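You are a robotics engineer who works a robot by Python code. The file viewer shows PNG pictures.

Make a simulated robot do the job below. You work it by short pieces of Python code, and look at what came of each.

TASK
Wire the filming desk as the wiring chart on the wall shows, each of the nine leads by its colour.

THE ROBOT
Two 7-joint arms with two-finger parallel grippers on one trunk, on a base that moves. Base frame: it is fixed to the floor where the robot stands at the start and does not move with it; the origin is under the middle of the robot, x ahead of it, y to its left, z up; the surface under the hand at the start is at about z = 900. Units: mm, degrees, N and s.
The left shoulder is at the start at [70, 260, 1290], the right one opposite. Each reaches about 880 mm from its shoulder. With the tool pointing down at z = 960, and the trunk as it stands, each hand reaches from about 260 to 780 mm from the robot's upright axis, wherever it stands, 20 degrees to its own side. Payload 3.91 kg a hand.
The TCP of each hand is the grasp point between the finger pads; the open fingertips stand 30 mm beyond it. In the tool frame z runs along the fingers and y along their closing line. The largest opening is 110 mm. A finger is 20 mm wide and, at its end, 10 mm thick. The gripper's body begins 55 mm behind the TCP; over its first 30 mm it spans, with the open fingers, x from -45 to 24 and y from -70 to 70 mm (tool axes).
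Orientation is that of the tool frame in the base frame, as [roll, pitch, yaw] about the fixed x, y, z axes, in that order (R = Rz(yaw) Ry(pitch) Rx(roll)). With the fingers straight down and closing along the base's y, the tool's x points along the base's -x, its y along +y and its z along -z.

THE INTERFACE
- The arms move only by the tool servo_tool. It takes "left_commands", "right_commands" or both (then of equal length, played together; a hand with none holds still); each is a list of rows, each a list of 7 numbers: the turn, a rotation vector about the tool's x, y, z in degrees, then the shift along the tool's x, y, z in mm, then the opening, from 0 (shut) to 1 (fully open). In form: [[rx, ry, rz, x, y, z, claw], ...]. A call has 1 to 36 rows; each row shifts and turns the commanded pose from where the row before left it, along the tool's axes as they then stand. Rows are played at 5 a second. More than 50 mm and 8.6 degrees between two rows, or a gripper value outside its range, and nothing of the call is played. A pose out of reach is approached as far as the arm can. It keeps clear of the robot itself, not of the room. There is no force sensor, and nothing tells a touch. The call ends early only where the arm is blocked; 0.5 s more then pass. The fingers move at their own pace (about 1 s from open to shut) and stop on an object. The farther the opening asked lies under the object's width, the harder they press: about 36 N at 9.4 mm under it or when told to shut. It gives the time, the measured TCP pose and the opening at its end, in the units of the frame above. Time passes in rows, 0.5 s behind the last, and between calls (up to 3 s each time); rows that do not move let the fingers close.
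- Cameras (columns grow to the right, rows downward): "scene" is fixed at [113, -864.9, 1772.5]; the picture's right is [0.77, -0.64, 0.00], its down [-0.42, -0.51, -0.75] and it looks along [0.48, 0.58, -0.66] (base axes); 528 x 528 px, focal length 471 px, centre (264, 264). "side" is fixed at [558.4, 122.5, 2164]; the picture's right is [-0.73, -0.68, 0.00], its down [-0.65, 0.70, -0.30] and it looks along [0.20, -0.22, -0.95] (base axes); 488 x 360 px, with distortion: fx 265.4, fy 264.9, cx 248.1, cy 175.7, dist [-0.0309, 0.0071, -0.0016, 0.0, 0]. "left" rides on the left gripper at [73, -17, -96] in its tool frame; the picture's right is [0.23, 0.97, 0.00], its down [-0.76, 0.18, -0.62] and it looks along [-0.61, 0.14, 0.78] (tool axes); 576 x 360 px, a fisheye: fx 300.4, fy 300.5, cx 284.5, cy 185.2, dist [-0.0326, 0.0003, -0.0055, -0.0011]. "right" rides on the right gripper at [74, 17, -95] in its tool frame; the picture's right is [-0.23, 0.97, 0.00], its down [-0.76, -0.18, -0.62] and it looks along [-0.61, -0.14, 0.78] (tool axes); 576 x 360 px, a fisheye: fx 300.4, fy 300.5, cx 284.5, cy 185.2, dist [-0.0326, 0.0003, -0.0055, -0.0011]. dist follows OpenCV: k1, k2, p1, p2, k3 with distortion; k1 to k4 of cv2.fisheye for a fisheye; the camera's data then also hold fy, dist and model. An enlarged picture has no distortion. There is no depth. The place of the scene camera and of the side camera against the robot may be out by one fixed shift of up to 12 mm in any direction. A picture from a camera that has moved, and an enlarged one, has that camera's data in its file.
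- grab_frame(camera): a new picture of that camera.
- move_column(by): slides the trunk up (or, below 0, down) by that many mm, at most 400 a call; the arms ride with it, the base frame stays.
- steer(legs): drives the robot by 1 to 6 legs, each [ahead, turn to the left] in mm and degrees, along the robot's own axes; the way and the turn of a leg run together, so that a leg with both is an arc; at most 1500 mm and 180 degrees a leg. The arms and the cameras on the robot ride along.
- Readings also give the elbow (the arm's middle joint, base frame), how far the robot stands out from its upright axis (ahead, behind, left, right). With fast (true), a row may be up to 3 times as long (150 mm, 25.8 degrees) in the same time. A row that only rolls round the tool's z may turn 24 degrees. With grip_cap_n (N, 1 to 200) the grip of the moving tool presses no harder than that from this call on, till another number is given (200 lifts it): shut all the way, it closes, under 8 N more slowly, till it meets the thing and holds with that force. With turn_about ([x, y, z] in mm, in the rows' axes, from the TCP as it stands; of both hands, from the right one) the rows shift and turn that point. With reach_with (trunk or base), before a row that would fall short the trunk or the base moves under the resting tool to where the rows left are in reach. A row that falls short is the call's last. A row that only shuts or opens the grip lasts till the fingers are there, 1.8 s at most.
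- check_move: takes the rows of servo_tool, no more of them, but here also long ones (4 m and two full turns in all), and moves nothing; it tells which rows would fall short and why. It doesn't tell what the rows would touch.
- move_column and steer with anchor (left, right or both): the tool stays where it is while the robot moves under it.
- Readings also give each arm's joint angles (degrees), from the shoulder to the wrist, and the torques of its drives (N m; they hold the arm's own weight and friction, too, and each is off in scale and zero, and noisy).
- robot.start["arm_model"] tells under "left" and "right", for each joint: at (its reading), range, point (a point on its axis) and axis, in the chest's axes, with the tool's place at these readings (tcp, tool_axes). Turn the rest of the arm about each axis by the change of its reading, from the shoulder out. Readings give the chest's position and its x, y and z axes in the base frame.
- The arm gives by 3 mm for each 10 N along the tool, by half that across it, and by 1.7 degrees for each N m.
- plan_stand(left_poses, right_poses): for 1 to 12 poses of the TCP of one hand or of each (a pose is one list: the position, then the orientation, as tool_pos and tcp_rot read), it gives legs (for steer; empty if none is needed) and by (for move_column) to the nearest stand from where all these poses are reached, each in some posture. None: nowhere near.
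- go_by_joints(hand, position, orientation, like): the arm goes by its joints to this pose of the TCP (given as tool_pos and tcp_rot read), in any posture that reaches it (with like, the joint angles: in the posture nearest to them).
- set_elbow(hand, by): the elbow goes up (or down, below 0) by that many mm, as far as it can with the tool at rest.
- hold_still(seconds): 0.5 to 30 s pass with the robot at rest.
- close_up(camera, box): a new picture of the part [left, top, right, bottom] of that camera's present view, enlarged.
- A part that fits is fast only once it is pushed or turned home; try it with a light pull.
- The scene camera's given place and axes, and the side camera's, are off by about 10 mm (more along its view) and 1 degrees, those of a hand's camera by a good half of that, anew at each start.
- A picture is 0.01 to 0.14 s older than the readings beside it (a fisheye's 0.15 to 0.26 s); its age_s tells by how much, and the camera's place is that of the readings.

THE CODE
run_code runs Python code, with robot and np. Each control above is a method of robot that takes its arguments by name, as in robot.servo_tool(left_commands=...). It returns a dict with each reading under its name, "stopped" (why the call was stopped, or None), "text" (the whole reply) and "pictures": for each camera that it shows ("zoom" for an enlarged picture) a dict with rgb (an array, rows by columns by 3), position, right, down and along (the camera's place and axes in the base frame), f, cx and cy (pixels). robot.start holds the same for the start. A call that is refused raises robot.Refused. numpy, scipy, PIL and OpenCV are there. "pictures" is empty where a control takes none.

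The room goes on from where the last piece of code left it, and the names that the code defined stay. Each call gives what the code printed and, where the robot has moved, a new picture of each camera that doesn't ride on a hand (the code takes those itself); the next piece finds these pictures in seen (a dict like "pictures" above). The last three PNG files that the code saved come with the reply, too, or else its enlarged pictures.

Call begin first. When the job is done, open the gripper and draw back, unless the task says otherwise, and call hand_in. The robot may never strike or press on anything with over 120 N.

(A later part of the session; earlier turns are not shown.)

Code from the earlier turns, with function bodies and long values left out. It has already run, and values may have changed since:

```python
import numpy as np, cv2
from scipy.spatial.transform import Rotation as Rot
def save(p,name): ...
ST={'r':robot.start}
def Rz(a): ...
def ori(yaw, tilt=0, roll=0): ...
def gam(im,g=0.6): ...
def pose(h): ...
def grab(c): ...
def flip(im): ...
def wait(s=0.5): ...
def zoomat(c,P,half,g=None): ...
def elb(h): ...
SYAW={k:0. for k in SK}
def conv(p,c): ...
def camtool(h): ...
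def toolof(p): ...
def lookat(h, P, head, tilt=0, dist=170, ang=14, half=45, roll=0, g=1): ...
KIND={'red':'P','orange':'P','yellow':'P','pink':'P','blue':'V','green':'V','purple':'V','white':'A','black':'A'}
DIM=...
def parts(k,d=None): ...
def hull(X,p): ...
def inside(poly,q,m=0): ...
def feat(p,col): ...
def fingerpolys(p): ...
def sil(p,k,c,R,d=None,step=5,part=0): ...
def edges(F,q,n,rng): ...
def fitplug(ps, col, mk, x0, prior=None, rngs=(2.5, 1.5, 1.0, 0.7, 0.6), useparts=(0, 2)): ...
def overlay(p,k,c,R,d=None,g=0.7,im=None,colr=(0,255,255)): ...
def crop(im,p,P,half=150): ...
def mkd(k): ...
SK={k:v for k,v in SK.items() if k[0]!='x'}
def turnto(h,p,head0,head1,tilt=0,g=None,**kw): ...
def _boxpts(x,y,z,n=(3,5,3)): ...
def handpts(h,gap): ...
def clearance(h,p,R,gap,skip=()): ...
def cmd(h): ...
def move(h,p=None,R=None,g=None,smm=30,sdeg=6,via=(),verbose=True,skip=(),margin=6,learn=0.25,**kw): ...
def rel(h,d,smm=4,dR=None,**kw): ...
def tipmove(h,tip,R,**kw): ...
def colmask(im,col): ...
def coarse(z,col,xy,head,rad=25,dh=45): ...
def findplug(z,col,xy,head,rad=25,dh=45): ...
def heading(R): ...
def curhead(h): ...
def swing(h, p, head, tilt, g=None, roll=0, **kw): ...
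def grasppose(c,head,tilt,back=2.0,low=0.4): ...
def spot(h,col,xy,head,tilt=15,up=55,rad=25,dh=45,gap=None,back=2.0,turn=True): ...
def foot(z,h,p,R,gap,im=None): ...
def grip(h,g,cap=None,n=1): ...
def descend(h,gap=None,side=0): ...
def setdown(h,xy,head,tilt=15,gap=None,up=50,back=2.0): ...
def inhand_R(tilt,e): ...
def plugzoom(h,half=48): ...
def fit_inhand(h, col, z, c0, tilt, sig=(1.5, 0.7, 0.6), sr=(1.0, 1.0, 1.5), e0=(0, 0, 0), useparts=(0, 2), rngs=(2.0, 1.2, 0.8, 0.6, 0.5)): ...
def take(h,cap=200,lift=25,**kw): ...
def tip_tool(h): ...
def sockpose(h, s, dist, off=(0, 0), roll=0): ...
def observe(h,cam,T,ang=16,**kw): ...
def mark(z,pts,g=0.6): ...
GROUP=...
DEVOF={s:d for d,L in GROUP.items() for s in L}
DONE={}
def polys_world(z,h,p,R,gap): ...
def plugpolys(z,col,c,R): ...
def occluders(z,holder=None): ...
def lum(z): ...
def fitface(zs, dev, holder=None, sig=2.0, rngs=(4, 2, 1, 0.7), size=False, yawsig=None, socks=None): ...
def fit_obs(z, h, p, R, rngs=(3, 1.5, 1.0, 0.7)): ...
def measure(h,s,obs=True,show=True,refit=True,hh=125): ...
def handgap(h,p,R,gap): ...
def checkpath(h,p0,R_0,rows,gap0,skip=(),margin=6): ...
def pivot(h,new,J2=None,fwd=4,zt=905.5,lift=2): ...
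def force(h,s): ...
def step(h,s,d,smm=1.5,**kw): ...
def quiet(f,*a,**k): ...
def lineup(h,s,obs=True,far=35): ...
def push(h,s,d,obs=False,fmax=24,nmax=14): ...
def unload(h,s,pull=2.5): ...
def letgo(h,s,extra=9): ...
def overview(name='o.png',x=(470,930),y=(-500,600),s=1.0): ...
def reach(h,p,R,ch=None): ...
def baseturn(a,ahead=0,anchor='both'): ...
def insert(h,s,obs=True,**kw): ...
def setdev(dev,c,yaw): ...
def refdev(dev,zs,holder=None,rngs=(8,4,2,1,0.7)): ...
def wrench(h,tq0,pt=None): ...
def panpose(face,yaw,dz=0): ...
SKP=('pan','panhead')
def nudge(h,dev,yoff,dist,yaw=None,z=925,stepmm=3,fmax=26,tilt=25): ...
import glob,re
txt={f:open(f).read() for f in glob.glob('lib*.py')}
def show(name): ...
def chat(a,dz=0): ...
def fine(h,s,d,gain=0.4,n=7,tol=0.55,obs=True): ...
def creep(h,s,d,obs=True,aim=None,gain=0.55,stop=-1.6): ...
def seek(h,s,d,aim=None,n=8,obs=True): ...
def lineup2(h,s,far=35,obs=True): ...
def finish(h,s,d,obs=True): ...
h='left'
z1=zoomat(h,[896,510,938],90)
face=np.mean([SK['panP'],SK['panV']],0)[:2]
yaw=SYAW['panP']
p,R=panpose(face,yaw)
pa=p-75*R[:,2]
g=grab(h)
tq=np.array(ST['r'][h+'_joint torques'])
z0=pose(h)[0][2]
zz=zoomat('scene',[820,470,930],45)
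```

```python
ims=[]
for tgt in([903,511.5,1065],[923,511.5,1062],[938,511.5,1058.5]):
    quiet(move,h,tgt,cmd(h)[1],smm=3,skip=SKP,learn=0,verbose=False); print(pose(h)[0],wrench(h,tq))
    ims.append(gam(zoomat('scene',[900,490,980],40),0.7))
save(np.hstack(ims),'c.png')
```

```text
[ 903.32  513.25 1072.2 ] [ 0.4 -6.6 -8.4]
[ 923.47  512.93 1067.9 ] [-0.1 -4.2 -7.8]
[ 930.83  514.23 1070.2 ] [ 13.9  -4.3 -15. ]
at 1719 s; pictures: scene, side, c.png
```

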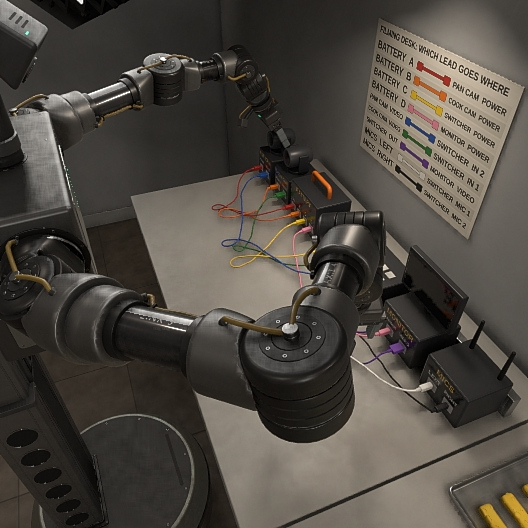

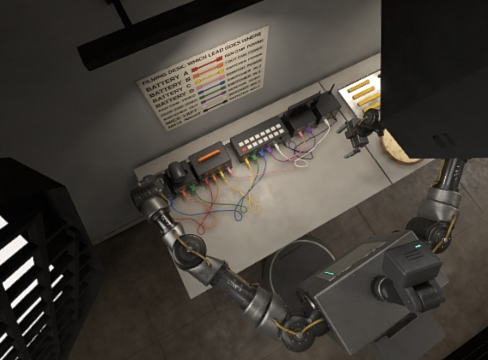

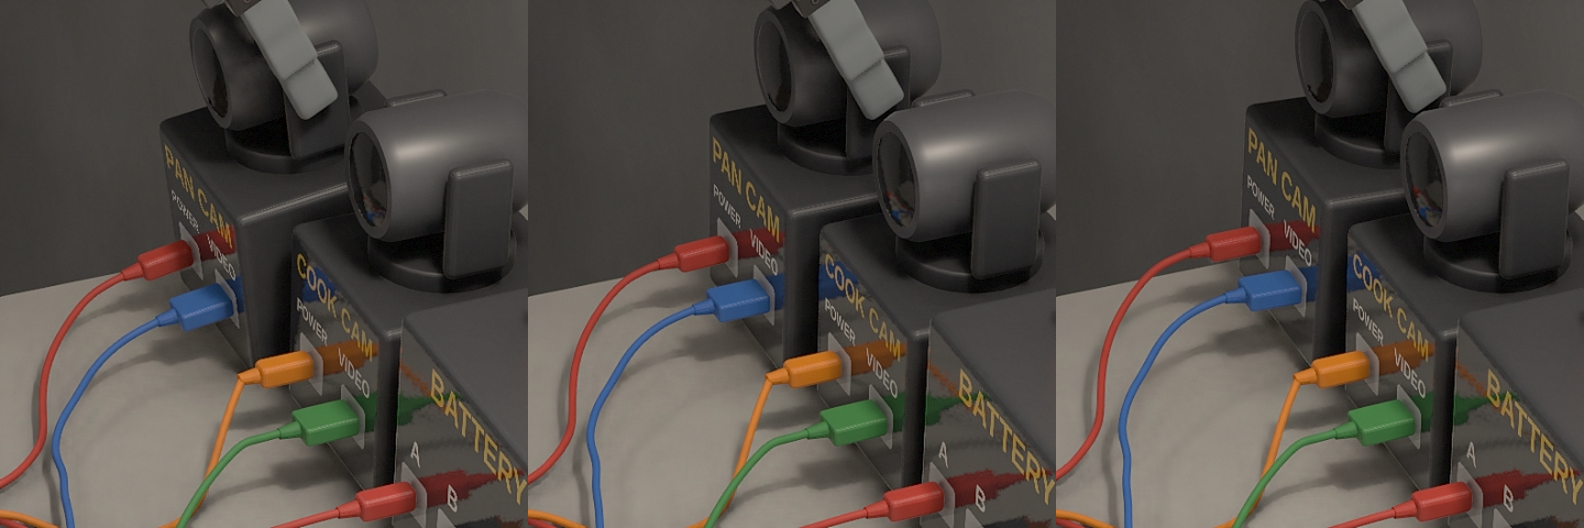

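```python
quiet(move,h,[929,512,1068],cmd(h)[1],smm=3,skip=SKP,learn=0,verbose=False); print(pose(h)[0],wrench(h,tq), Rot.from_matrix(pose(h)[1]@cmd(h)[1].T).as_rotvec(degrees=True))
observe('right',np.array([720,-50,1100.]),np.array([896,510,940.]))
wait()
z=zoomat('right',[910,500,960],45); save(flip(gam(z,0.6)),'a.png')
zl=zoomat('left',[896,510,938],110); save(flip(gam(zl,0.6)),'b.png')
zz=zoomat('side',[960,500,950],22); save(gam(zz,0.6),'c.png')
```

```text
[ 929.98  513.63 1070.1 ] [ 3.1 -3.3 -0.4] [ 0.07 -0.47  0.21]
right gap 110.1 [ 709.43 -311.6  1109.8 ]
right at [ 783.4   46.5 1093.8] err [ 2.2 -2.4  0.6] [ 0.1  0.  -0.2] gap 110.1 q [89, 25, -95, 101, -32, -11, 96]
  elbow [ 635. -374. 1278.] head 66 tilt 53
at 1725 s; pictures: scene, side, a.png, b.png, c.png
```

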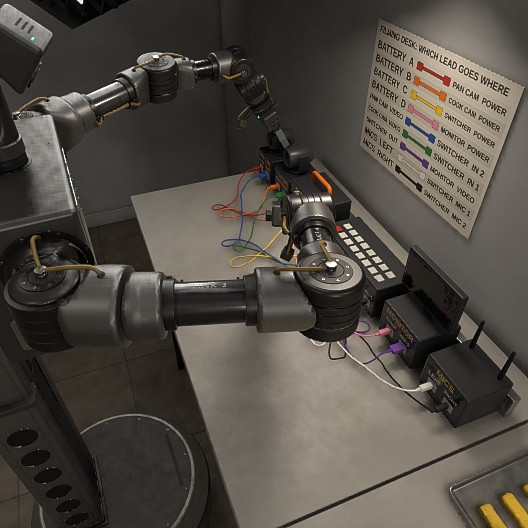

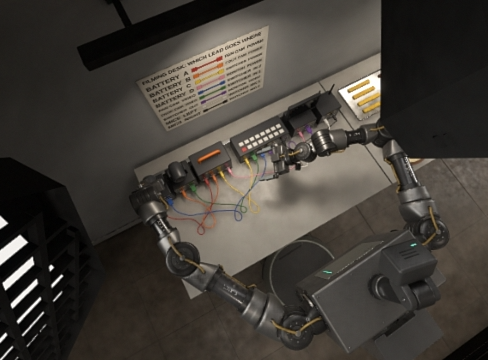

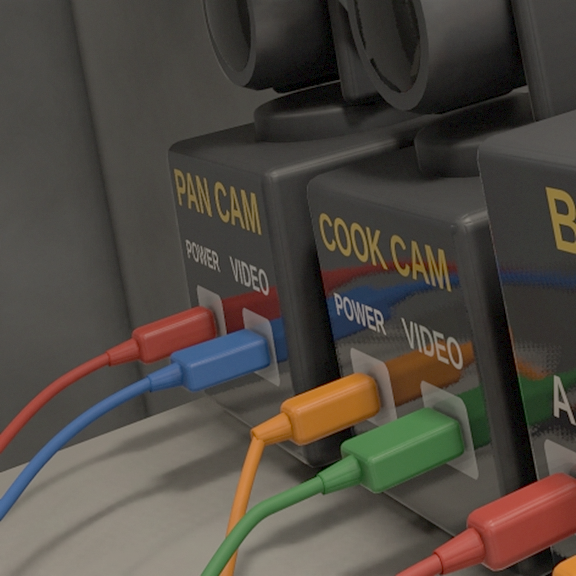

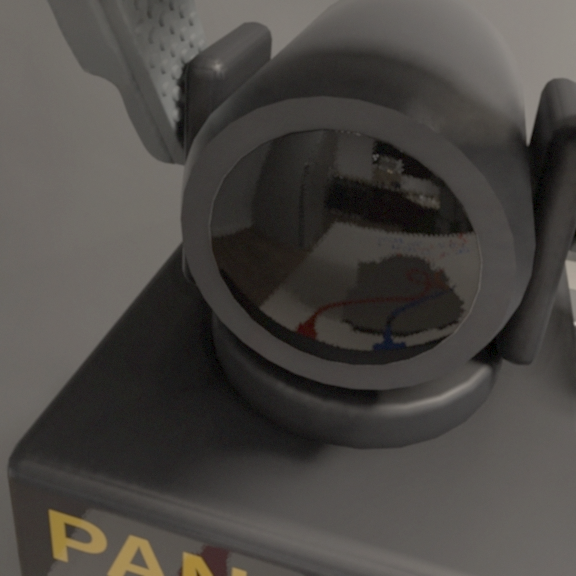

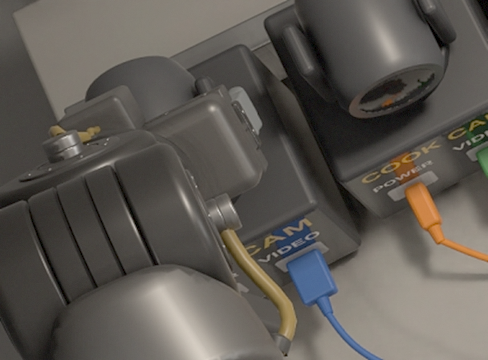

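```python
grip(h,0,cap=5,n=1)
zb=zoomat('right',[890,510,938],28)
grip(h,100/110,cap=200); wait()
za=zoomat('right',[890,510,938],28)
save(np.hstack([flip(gam(zb,0.6)),flip(gam(za,0.6))]),'a.png')
p0,R0=cmd(h); move(h,p0-70*R0[:,2],R0,smm=10,skip=SKP)
swing(h,[790,510,1130],0,25,skip=SKP); swing(h,[780,510,1060],0,25); wait()
setdev('pan',[877,512],0)
z1=zoomat(h,[877,512,938],110); z2=zoomat('right',[877,512,938],28); refdev('pan',[z1,z2],h,rngs=(12,8,4,2,1,0.7))
im=gam(z1,0.6).copy()
for s_ in('panP','panV'): im=overlay(z1,KIND[DONE[s_]],SK[s_]-Rz(SYAW[s_])@[DIM[KIND[DONE[s_]]]['a']+0.4,0,0],Rz(SYAW[s_]),im=im)
save(flip(im),'b.png')
```

```text
left gap 79.5 [ 927.32  513.37 1068.7 ]
left gap 100.1 [ 929.45  511.76 1065.2 ]
left at [ 895.7  511.9 1130.6] err [-0.4 -0.   0.8] [ 0.1 -0.3 -0.2] gap 100.1 q [101, 42, -98, 52, -67, 3, 99]
left at [ 788.3  509.8 1127.6] err [-1.7 -0.2 -2.4] [ 0.2  0.3 -0.1] gap 100.1 q [90, 74, -89, 106, -43, -23, 109]
left at [ 781.8  507.8 1059.5] err [ 1.8 -2.2 -0.5] [ 0.  -0.1  0.1] gap 100.1 q [80, 74, -92, 105, -29, -26, 103]
pan [884.23 513.55 937.52] 0.32 196 0.07 0.77
pan [882.47 513.2  939.19] 0.39 172 0.07 0.8
at 1733 s; pictures: scene, side, a.png, b.png
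```

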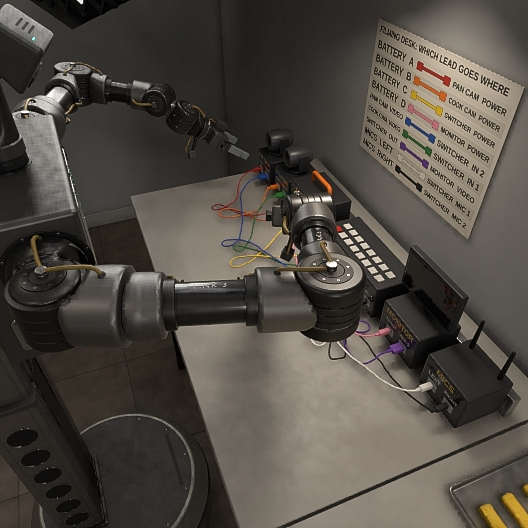

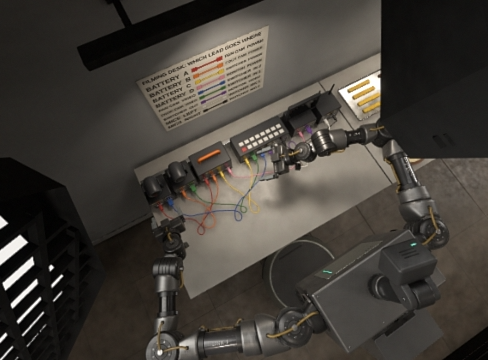

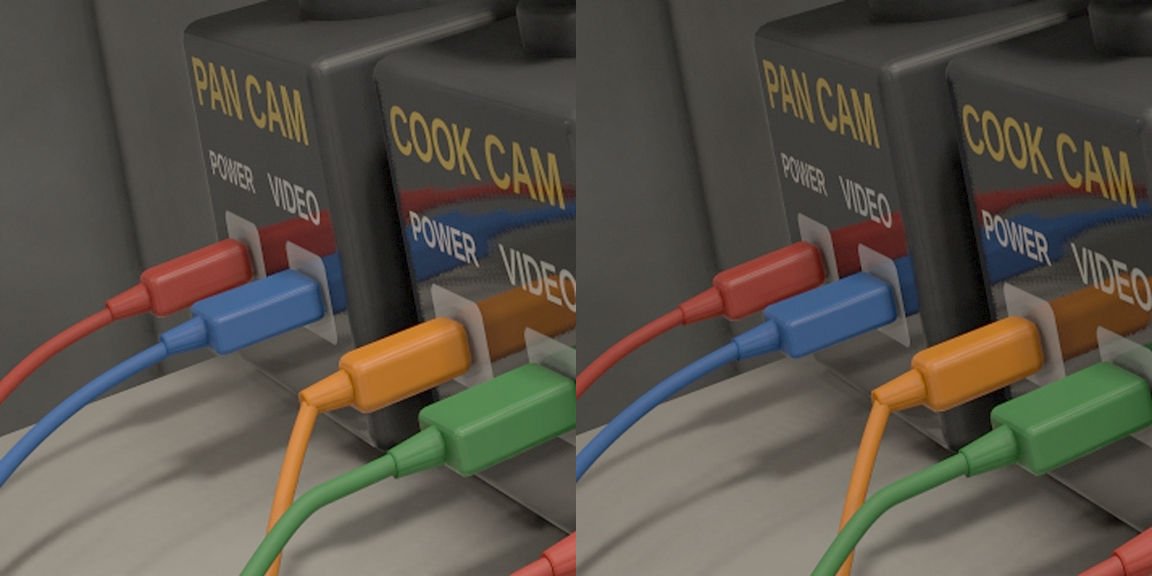

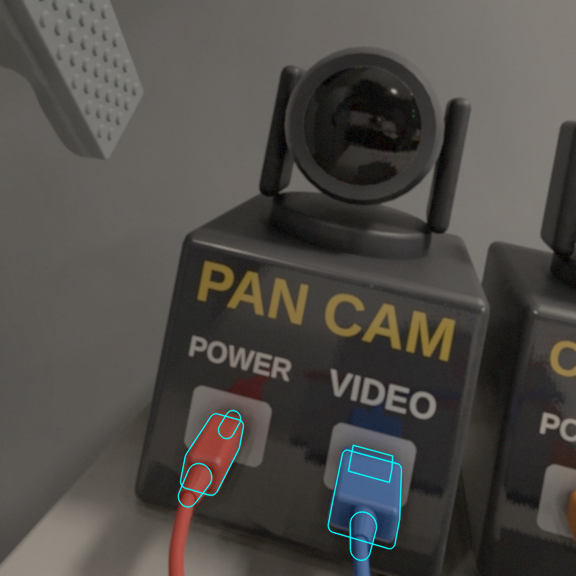

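```python
for f,t in txt.items():
    for l in t.split('\n'):
        if re.search(r'\bR0\b',l): print(f,l)
print(R0, pose('left')[1][:,2], elb('left'))
```

```text
lib2.py R0=np.diag([-1.,1,-1])
lib2.py     return Rz(yaw)@Rx(roll)@Ry(-tilt)@R0
[[-0.88 -0.    0.47]
 [-0.    1.    0.  ]
 [-0.47  0.   -0.88]] [ 0.8  0.  -0.6] [ 363.  622. 1265.]
at 1733 s; pictures: none, as the robot has not moved
```

```python
R0=np.diag([-1.,1,-1])
h='left'
move(h,[790,510,1070],ori(0,25),smm=12); wait(); print(elb(h))
z1=zoomat(h,[882,513,938],100); refdev('pan',[z1],h,rngs=(4,2,1,0.7))
face=np.mean([SK['panP'],SK['panV']],0)[:2]; yaw=SYAW['panP']
p,R=panpose(face,yaw); pa=p-75*R[:,2]
move(h,[790,510,1130],R,smm=15); move(h,pa,R,smm=12,skip=SKP)
move(h,p,R,smm=8,skip=SKP)
tq=np.array(ST['r'][h+'_joint torques'])
grip(h,0,cap=10,n=3); grip(h,0,cap=200,n=3); print(wrench(h,tq)); PZ=pose(h)[0]
quiet(rel,h,[0,0,15],smm=2,skip=SKP,learn=0,verbose=False); wait(); print(pose(h)[0]-PZ,wrench(h,tq))
za=zoomat('right',[885,510,938],28); save(flip(gam(za,0.6)),'a.png')
```

```text
left at [ 790.4  509.3 1070. ] err [ 0.4 -0.7  0. ] [ 0.   0.1 -0.1] gap 100.1 q [96, 59, -93, 85, -69, -7, 112]
[ 455.  581. 1308.]
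pan [883.34 513.7  938.67] 0.37 108 0.03 1.0
pan [883.35 513.7  938.65] 0.39 103 0.03 1.0
left at [ 790.   510.8 1129.2] err [-0.   0.8 -0.8] [-0.1  0.1  0.1] gap 100.1 q [101, 60, -90, 86, -74, -6, 114]
left at [ 895.9  513.6 1125.4] err [-0.2 -0.2  1.2] [-0.1  0.1 -0. ] gap 100.1 q [99, 42, -93, 50, -69, 0, 97]
left at [ 932.1  515.1 1056.3] err [ 0.8  1.1 -1.7] [-0.1  0.2 -0. ] gap 100.1 q [92, 32, -97, 29, -61, 8, 89]
left gap 80.0 [ 930.14  513.47 1056.9 ]
left gap 79.9 [ 929.98  513.63 1056.9 ]
[2.2 4.9 0.9]
[ 0.85  1.87 13.7 ] [-0.4 -0.5 16.5]
at 1747 s; pictures: scene, side, a.png
```

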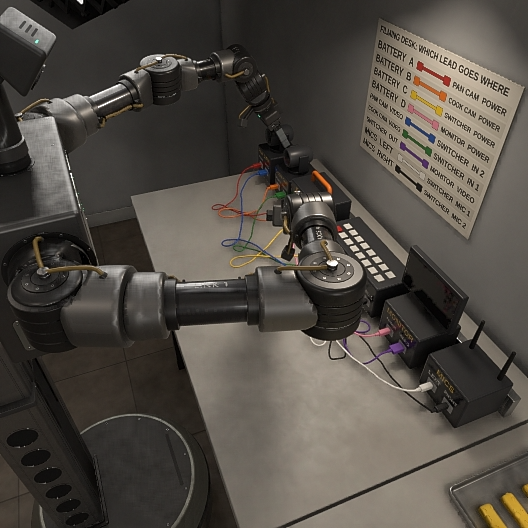

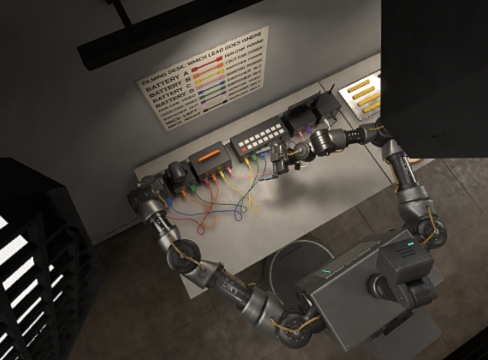

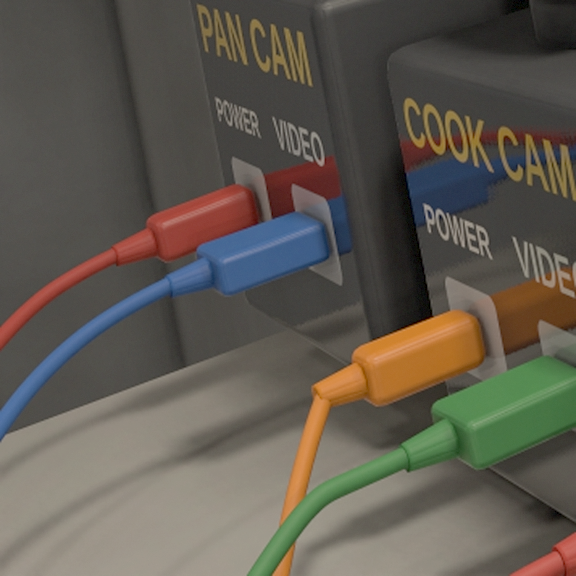

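```python
def look2(P,half=45):
    return np.hstack([gam(zoomat('scene',P,half),0.7),cv2.resize(flip(gam(zoomat('right',P,int(half*1.2)),0.6)),(528,528))])
quiet(rel,h,[0,0,-5],smm=2,skip=SKP,learn=0,verbose=False); print(pose(h)[0]-PZ)
quiet(rel,h,[-50,0,0],smm=5,skip=SKP,learn=0,verbose=False); print(pose(h)[0]-PZ,elb(h))
save(look2([800,470,930]),'a.png')
quiet(rel,h,[-50,0,0],smm=5,skip=SKP,learn=0,verbose=False); print(pose(h)[0]-PZ,elb(h))
save(look2([770,470,930]),'b.png')
```

```text
[ 1.2  -0.13 11.9 ]
[-48.79   0.86  11.9 ] [ 521.  531. 1302.]
[-99.36  -1.19  11.8 ] [ 478.  566. 1297.]
at 1754 s; pictures: scene, side, a.png, b.png
```

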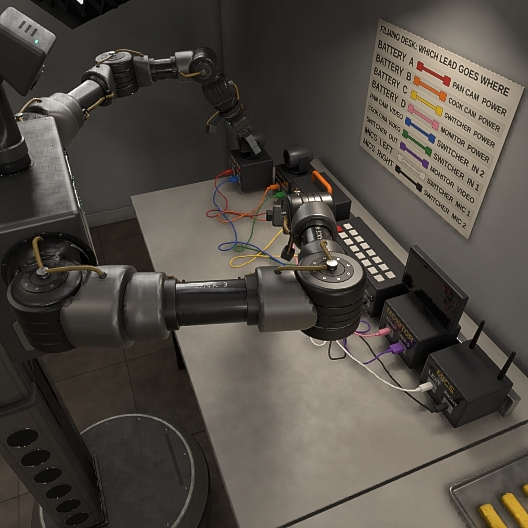

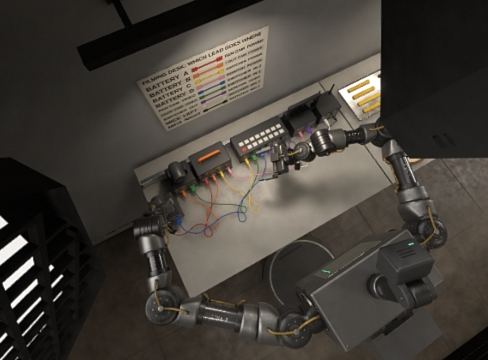

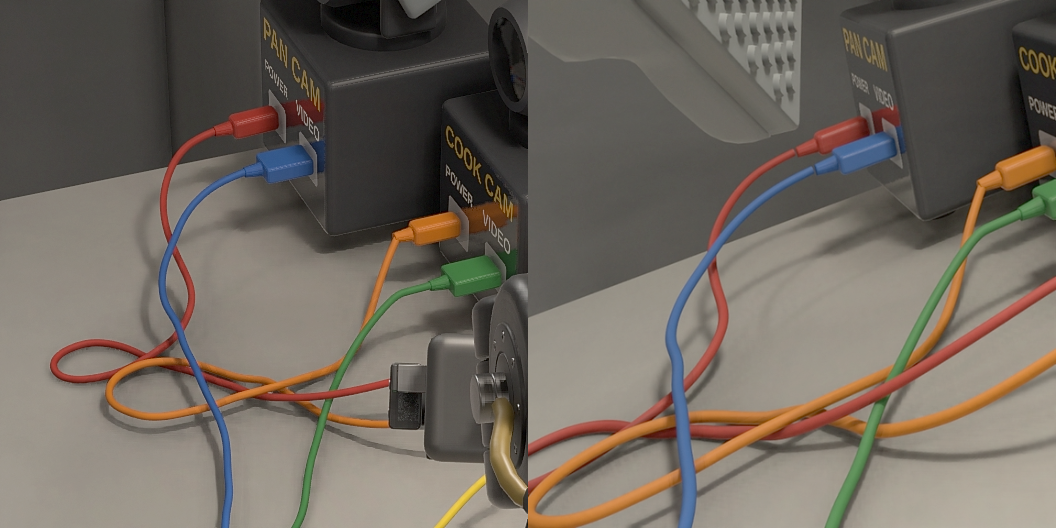

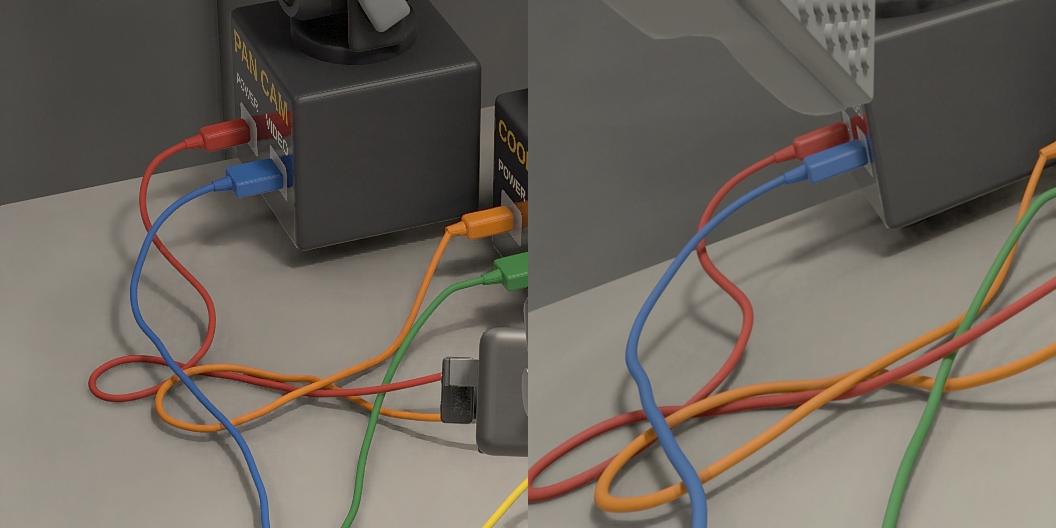

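```python
quiet(rel,h,[0,0,-4],smm=2,skip=SKP,learn=0,verbose=False); print(pose(h)[0]-PZ)
quiet(rel,h,[-50,-5,0],smm=5,skip=SKP,learn=0,verbose=False); print(pose(h)[0]-PZ,elb(h))
save(look2([730,470,930]),'a.png')
quiet(rel,h,[-50,-8,0],smm=5,skip=SKP,learn=0,verbose=False); print(pose(h)[0]-PZ,elb(h))
save(look2([700,460,930]),'b.png')
```

```text
[-98.47  -0.36   6.3 ]
[-146.31   -4.56    8.6 ] [ 438.  589. 1294.]
[-196.81  -12.81    7.6 ] [ 403.  611. 1287.]
at 1760 s; pictures: scene, side, a.png, b.png
```

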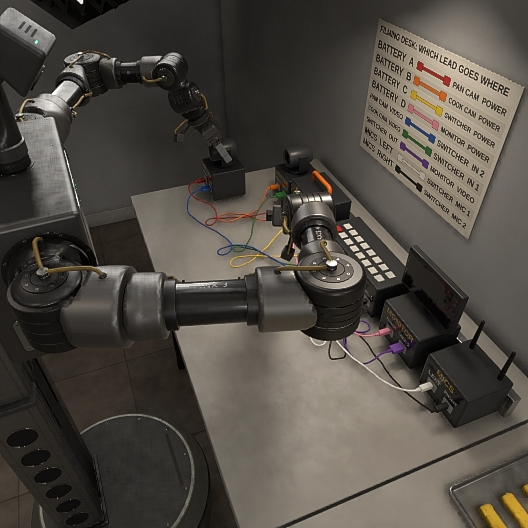

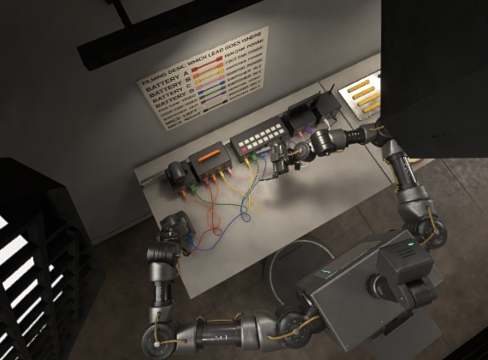

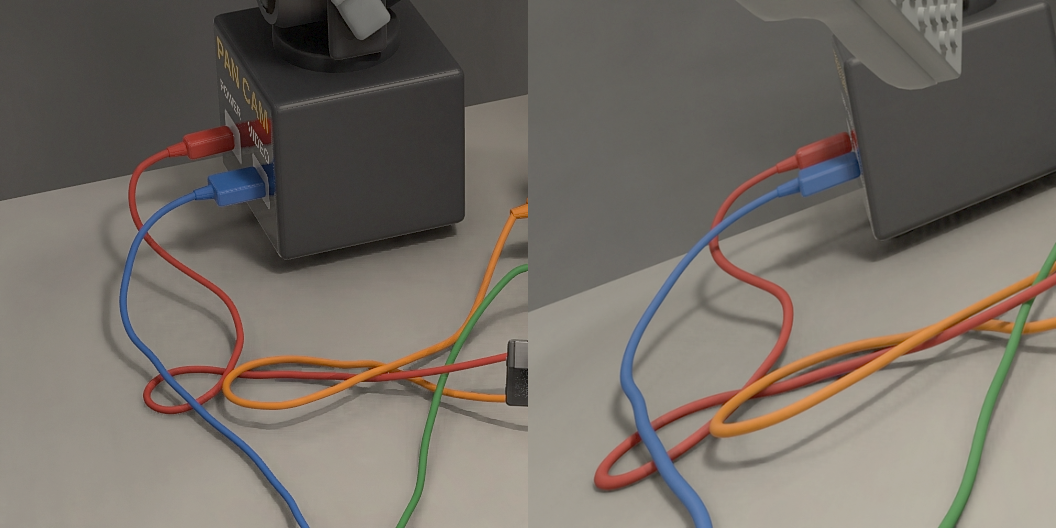

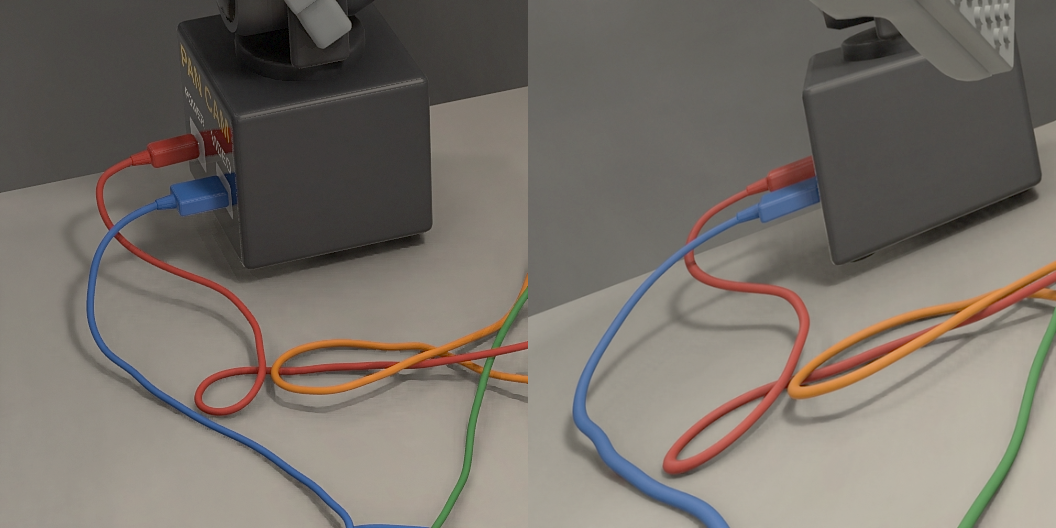

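```python
Rt=Rz(5.6)@R; zc=cmd(h)[0][2]
quiet(move,h,[733,468,zc],Rt,smm=5,skip=SKP,learn=0,verbose=False)
quiet(move,h,[758.4,467.5,zc],Rt,smm=5,skip=SKP,learn=0,verbose=False); print(pose(h)[0],pose(h)[0][2]-PZ[2],elb(h))
save(look2([760,420,930]),'b.png')
```

```text
[ 760.73  465.75 1062.9 ] 6.0 [ 444.  590. 1291.]
at 1764 s; pictures: scene, side, b.png
```

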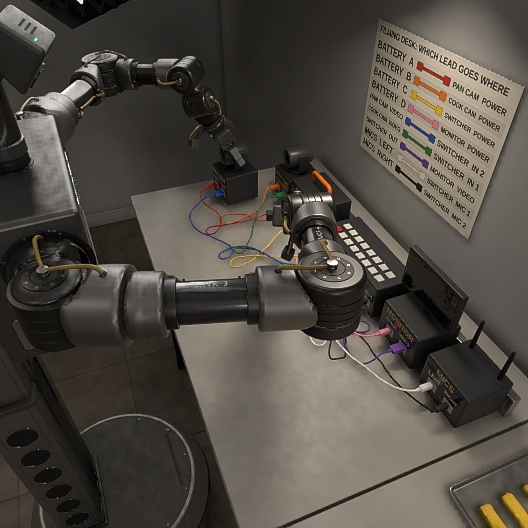

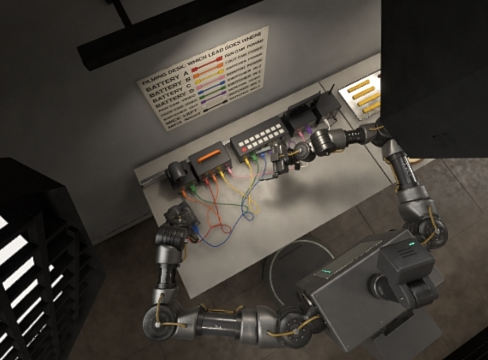

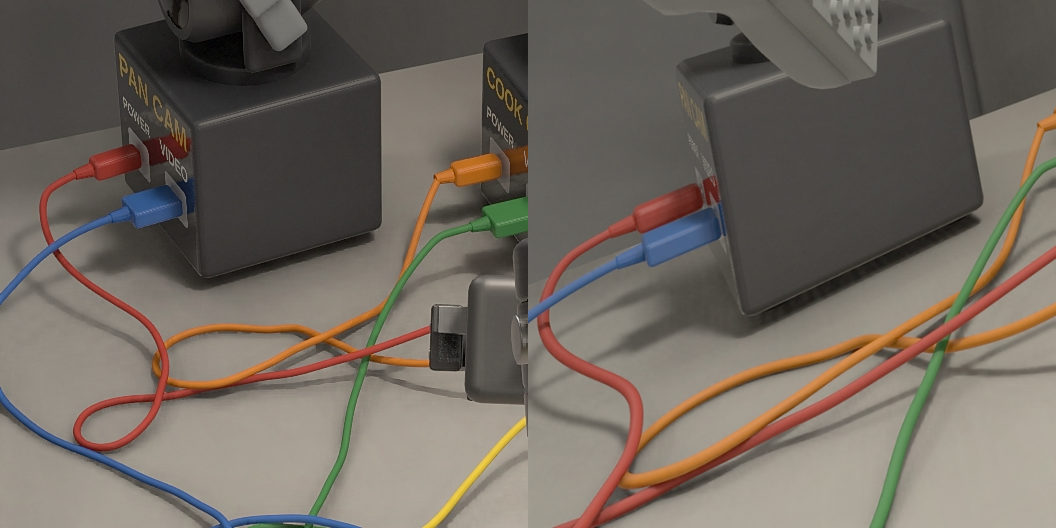

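```python
tq2=np.array(ST['r'][h+'_joint torques'])
for i in range(12):
    quiet(rel,h,[0,0,-1.5],smm=1.5,skip=SKP,learn=0,verbose=False); F=wrench(h,tq2); print(pose(h)[0].round(1),F)
    if F[2]<-13: break
setdev('pan',[714.3,461.2],6)
grip(h,105/110,cap=200)
pc,Rc=cmd(h); move(h,pc-80*Rc[:,2],Rc,smm=8,skip=SKP)
swing(h,[640,420,1130],10,15,skip=SKP); print(elb(h))
save(look2([760,420,930]),'b.png')
```

```text
[ 760.3  465.  1061. ] [ 0.2 -0.1 -0.2]
[ 759.3  466.9 1059.3] [ 0.1 -0.7  0.4]
[ 759.9  467.2 1058. ] [-0.5 -0.6  0.3]
[ 760.   465.  1057.3] [ 0.9 -0.6 -0.9]
[ 760.3  466.8 1055.8] [ 1.3 -0.3 -1.5]
[ 759.7  466.8 1055.8] [-1.9 -0.7 -8. ]
[ 759.8  466.8 1056.1] [ -0.8  -2.1 -11.4]
[ 759.8  466.8 1056.1] [ -0.7  -2.2 -13.3]
left gap 104.9 [ 757.66  467.68 1050.  ]
left at [ 723.1  464.1 1121.6] err [ 2.1  0.5 -0.6] [ 0.  -0.2  0.2] gap 104.9 q [107, 64, -98, 110, -76, -12, 139]
left at [ 641.2  420.8 1128.9] err [ 1.2  0.8 -1.1] [ 0.3 -0.  -0. ] gap 104.9 q [125, 60, -116, 124, -80, 3, 159]
[ 417.  583. 1397.]
at 1774 s; pictures: scene, side, b.png
```

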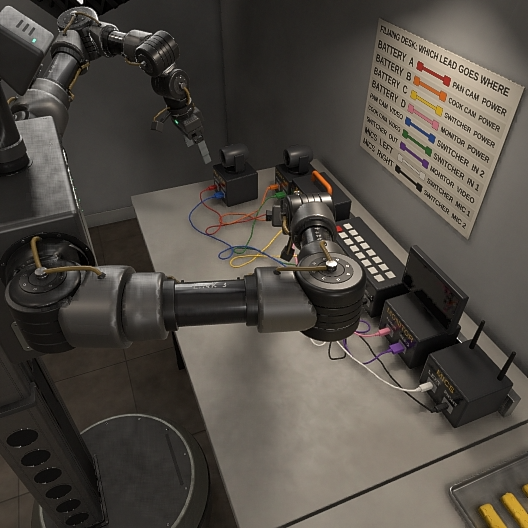

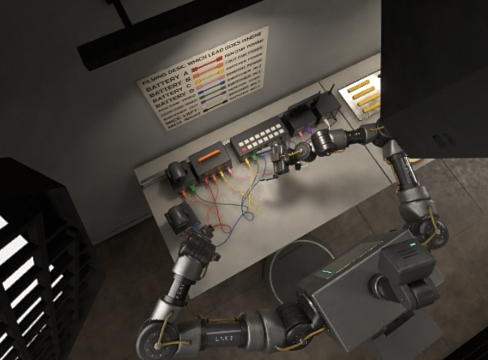

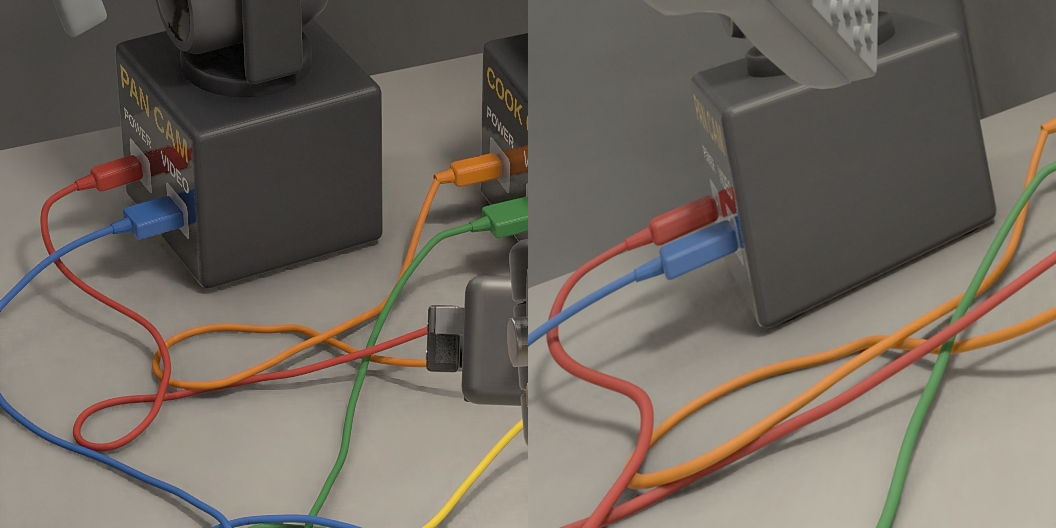

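```python
swing('left',[600,300,1130],-40,15)
swing('right',[560,-380,1130],70,15)
sd=grab('side'); sc=grab('scene'); S0=robot.start['pictures']
a=np.hstack([S0['side']['rgb'],sd['rgb']]); save(cv2.resize(a,None,fx=1.6,fy=1.6,interpolation=cv2.INTER_CUBIC),'a.png')
b=np.hstack([S0['scene']['rgb'],sc['rgb']]); save(cv2.resize(b,None,fx=1.4,fy=1.4,interpolation=cv2.INTER_CUBIC),'b.png')
c1=S0['side']['rgb'][70:250,120:420].astype(float); c2=sd['rgb'][70:250,120:420].astype(float)
ov=np.dstack([c1.mean(2),c2.mean(2),c2.mean(2)]); ov=(255*(ov/255)**0.7).astype(np.uint8)
save(cv2.resize(ov,None,fx=4,fy=4,interpolation=cv2.INTER_CUBIC),'c.png')
```

```text
left at [ 599.   298.  1129.6] err [-1.  -2.  -0.4] [ 0.1  0.1 -0.2] gap 104.9 q [126, 52, -114, 137, -67, 9, 132]
right at [ 561.1 -381.9 1135. ] err [ 1.1 -1.9  5. ] [ 0.1  0.4 -0.1] gap 110.1 q [129, 78, -107, 136, -83, 22, 84]
at 1781 s; pictures: scene, side, a.png, b.png, c.png
```

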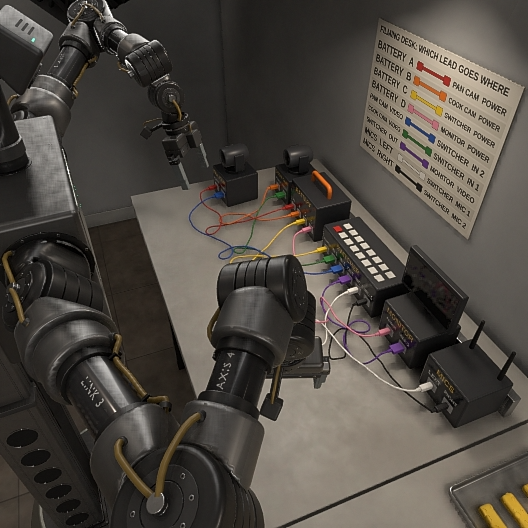

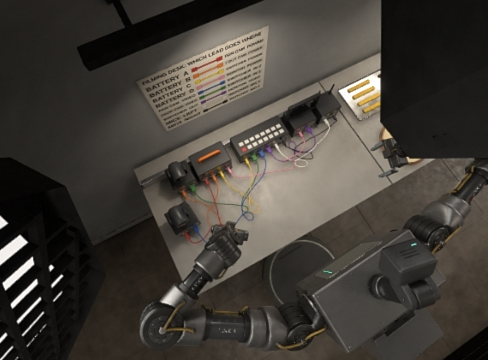

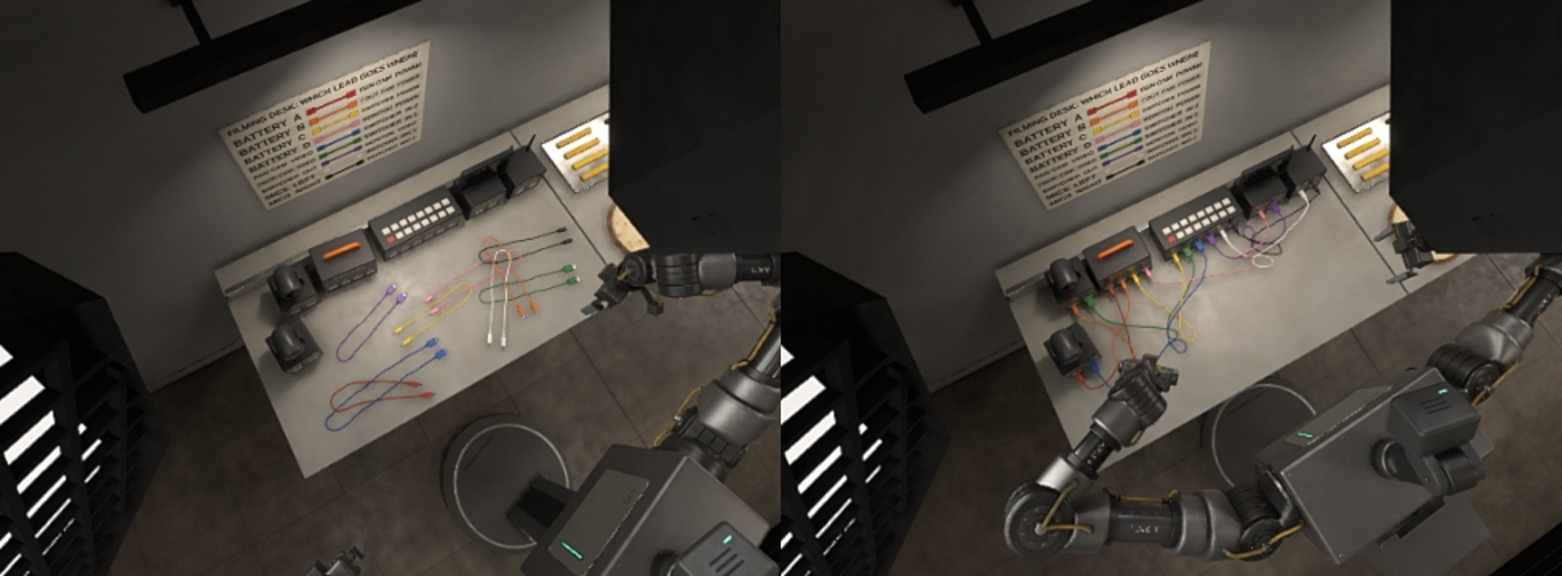

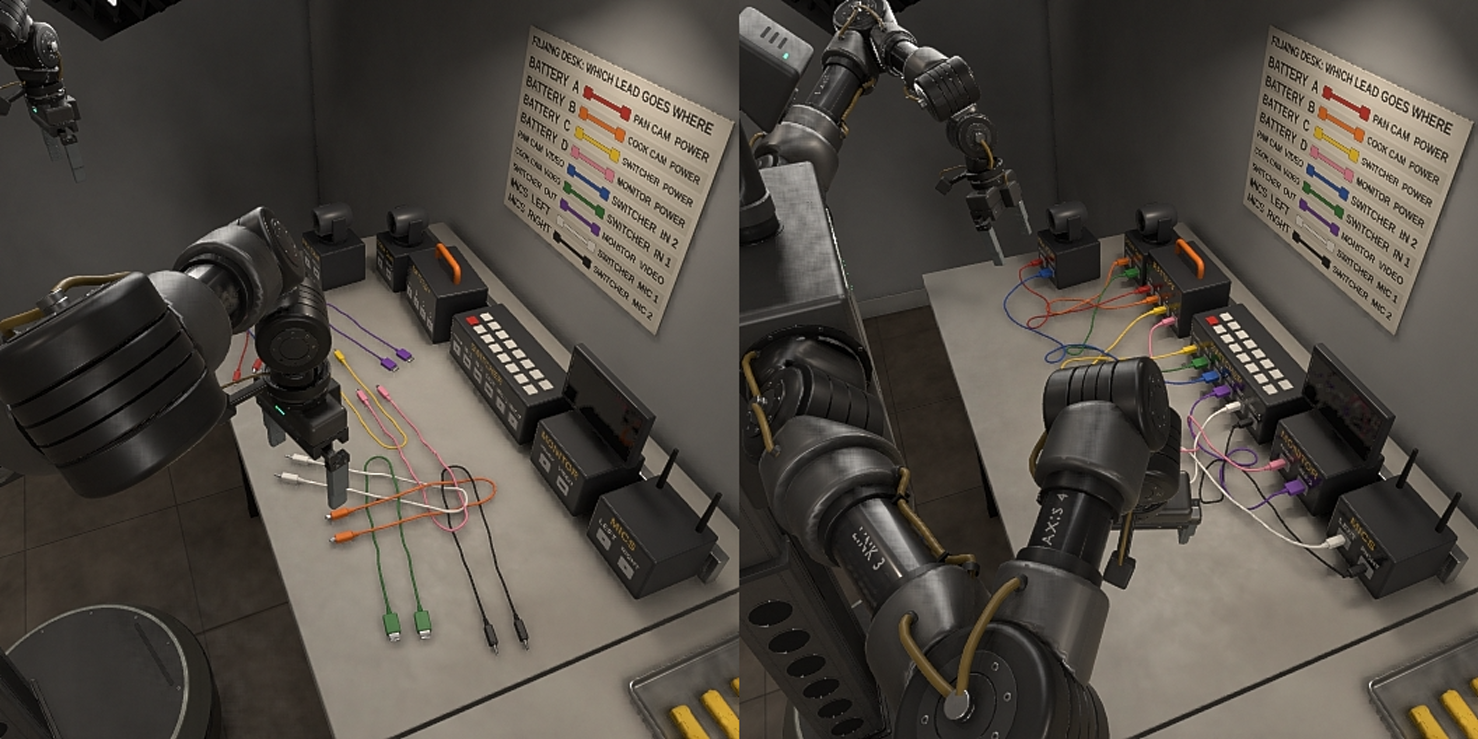

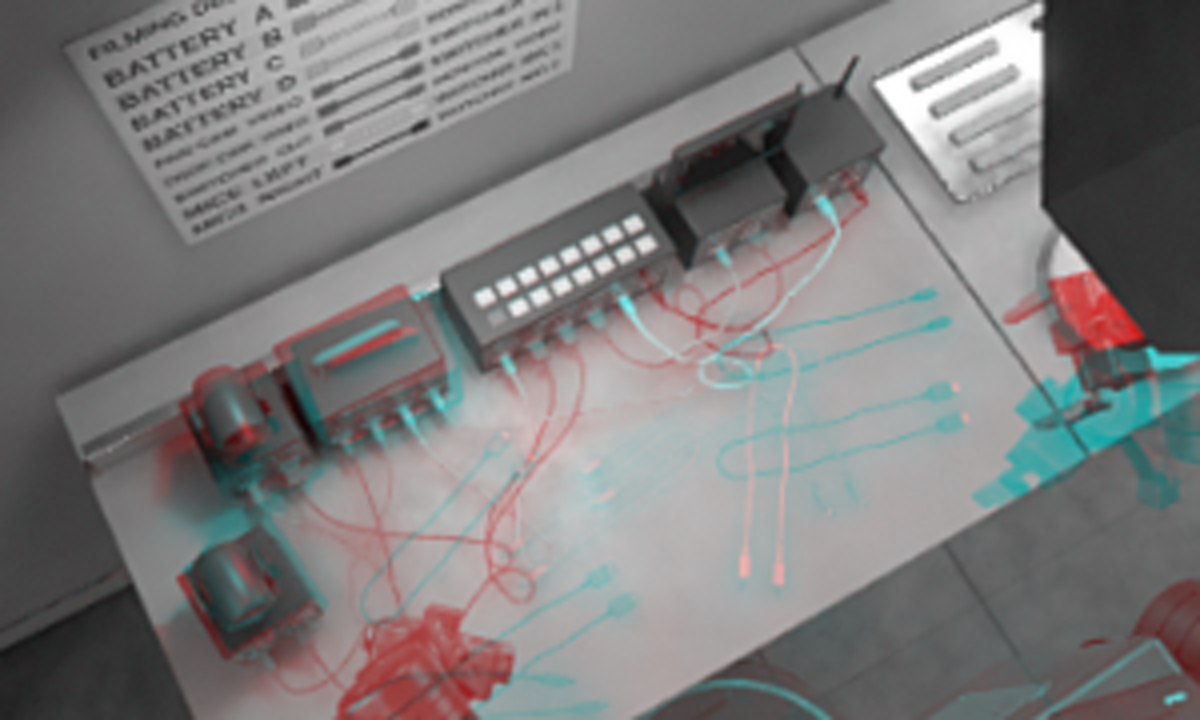

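```python
def seat(hc,dev,socks=None,half=None):
    S=socks or GROUP[dev]; C0=np.mean([SK[s_] for s_ in S],0); g=grab(hc); dist=np.linalg.norm(C0-g['position'])
    z=zoomat(hc,C0+Rz(SYAW[S[0]])@[-12,0,0],half or max(28,int(300*(35+14*len(S))/dist)),g)
    f=fitface(z,dev,None,sig=2.0,socks=S); im=gam(z,0.6).copy(); out={}
    for s_ in S:
        k=KIND[DONE[s_]]; Fz=Rz(SYAW[s_]); c0=SK[s_]+f['t']-Fz@[DIM[k]['a'],0,0]
        x,med,inl=fitplug([z],DONE[s_],lambda x,i:(c0+Fz@[-x[0],x[1],x[2]],Fz,None),[0.4,0,0],prior=lambda x:[x[1]/0.15,x[2]/0.15],rngs=(1.5,1,0.7))
        out[s_]=(DONE[s_],round(float(x[0]),1),round(inl,2)); im=overlay(z,k,c0+Fz@[-x[0],x[1],x[2]],Fz,im=im)
    print(out); return flip(im)
h='right'
swing(h,[660,-400,1110],60,25)
observe(h,np.array([730,-560,1090.]),np.array([896,-330,938.])); wait()
i1=seat(h,DEVOF['L']); i2=seat(h,DEVOF['monP'])
observe(h,np.array([740,-280,1090.]),np.array([896,-30,938.])); wait()
i3=seat(h,'sw',['out','mic1','mic2']); i4=seat(h,'sw',['swP','in1','in2'])
save(np.vstack([np.hstack([i1,i2]),np.hstack([i3,i4])]),'a.png')
```

```text
right at [ 659.5 -400.6 1113.2] err [-0.5 -0.6  3.2] [-0.2  0.1 -0.2] gap 110.1 q [121, 77, -112, 117, -69, 16, 77]
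right gap 110.1 [ 660.11 -400.86 1112.8 ]
right at [ 816.1 -488.2 1055.9] err [-0.1  0.5 -1.6] [0.4 0.2 0.1] gap 110.1 q [103, 68, -116, 77, -42, 29, 66]
  elbow [ 460. -591. 1309.] head 47 tilt 40
{'L': ('white', 0.9, 0.79), 'R': ('black', 1.0, 0.92)}
{'monP': ('pink', 0.6, 0.77), 'monV': ('purple', 0.1, 0.94)}
right gap 110.1 [ 815.38 -487.68 1056.4 ]
right at [ 820.3 -201.7 1059.3] err [-1.2  1.   0. ] [0.1 0.2 0.1] gap 110.1 q [98, 48, -108, 102, -36, -1, 95]
  elbow [ 558. -508. 1317.] head 51 tilt 41
{'out': ('purple', 0.1, 0.96), 'mic1': ('white', 0.8, 0.86), 'mic2': ('black', 0.6, 0.95)}
{'swP': ('yellow', 0.3, 0.68), 'in1': ('green', 0.0, 0.87), 'in2': ('blue', 0.0, 0.96)}
at 1788 s; pictures: scene, side, a.png
```

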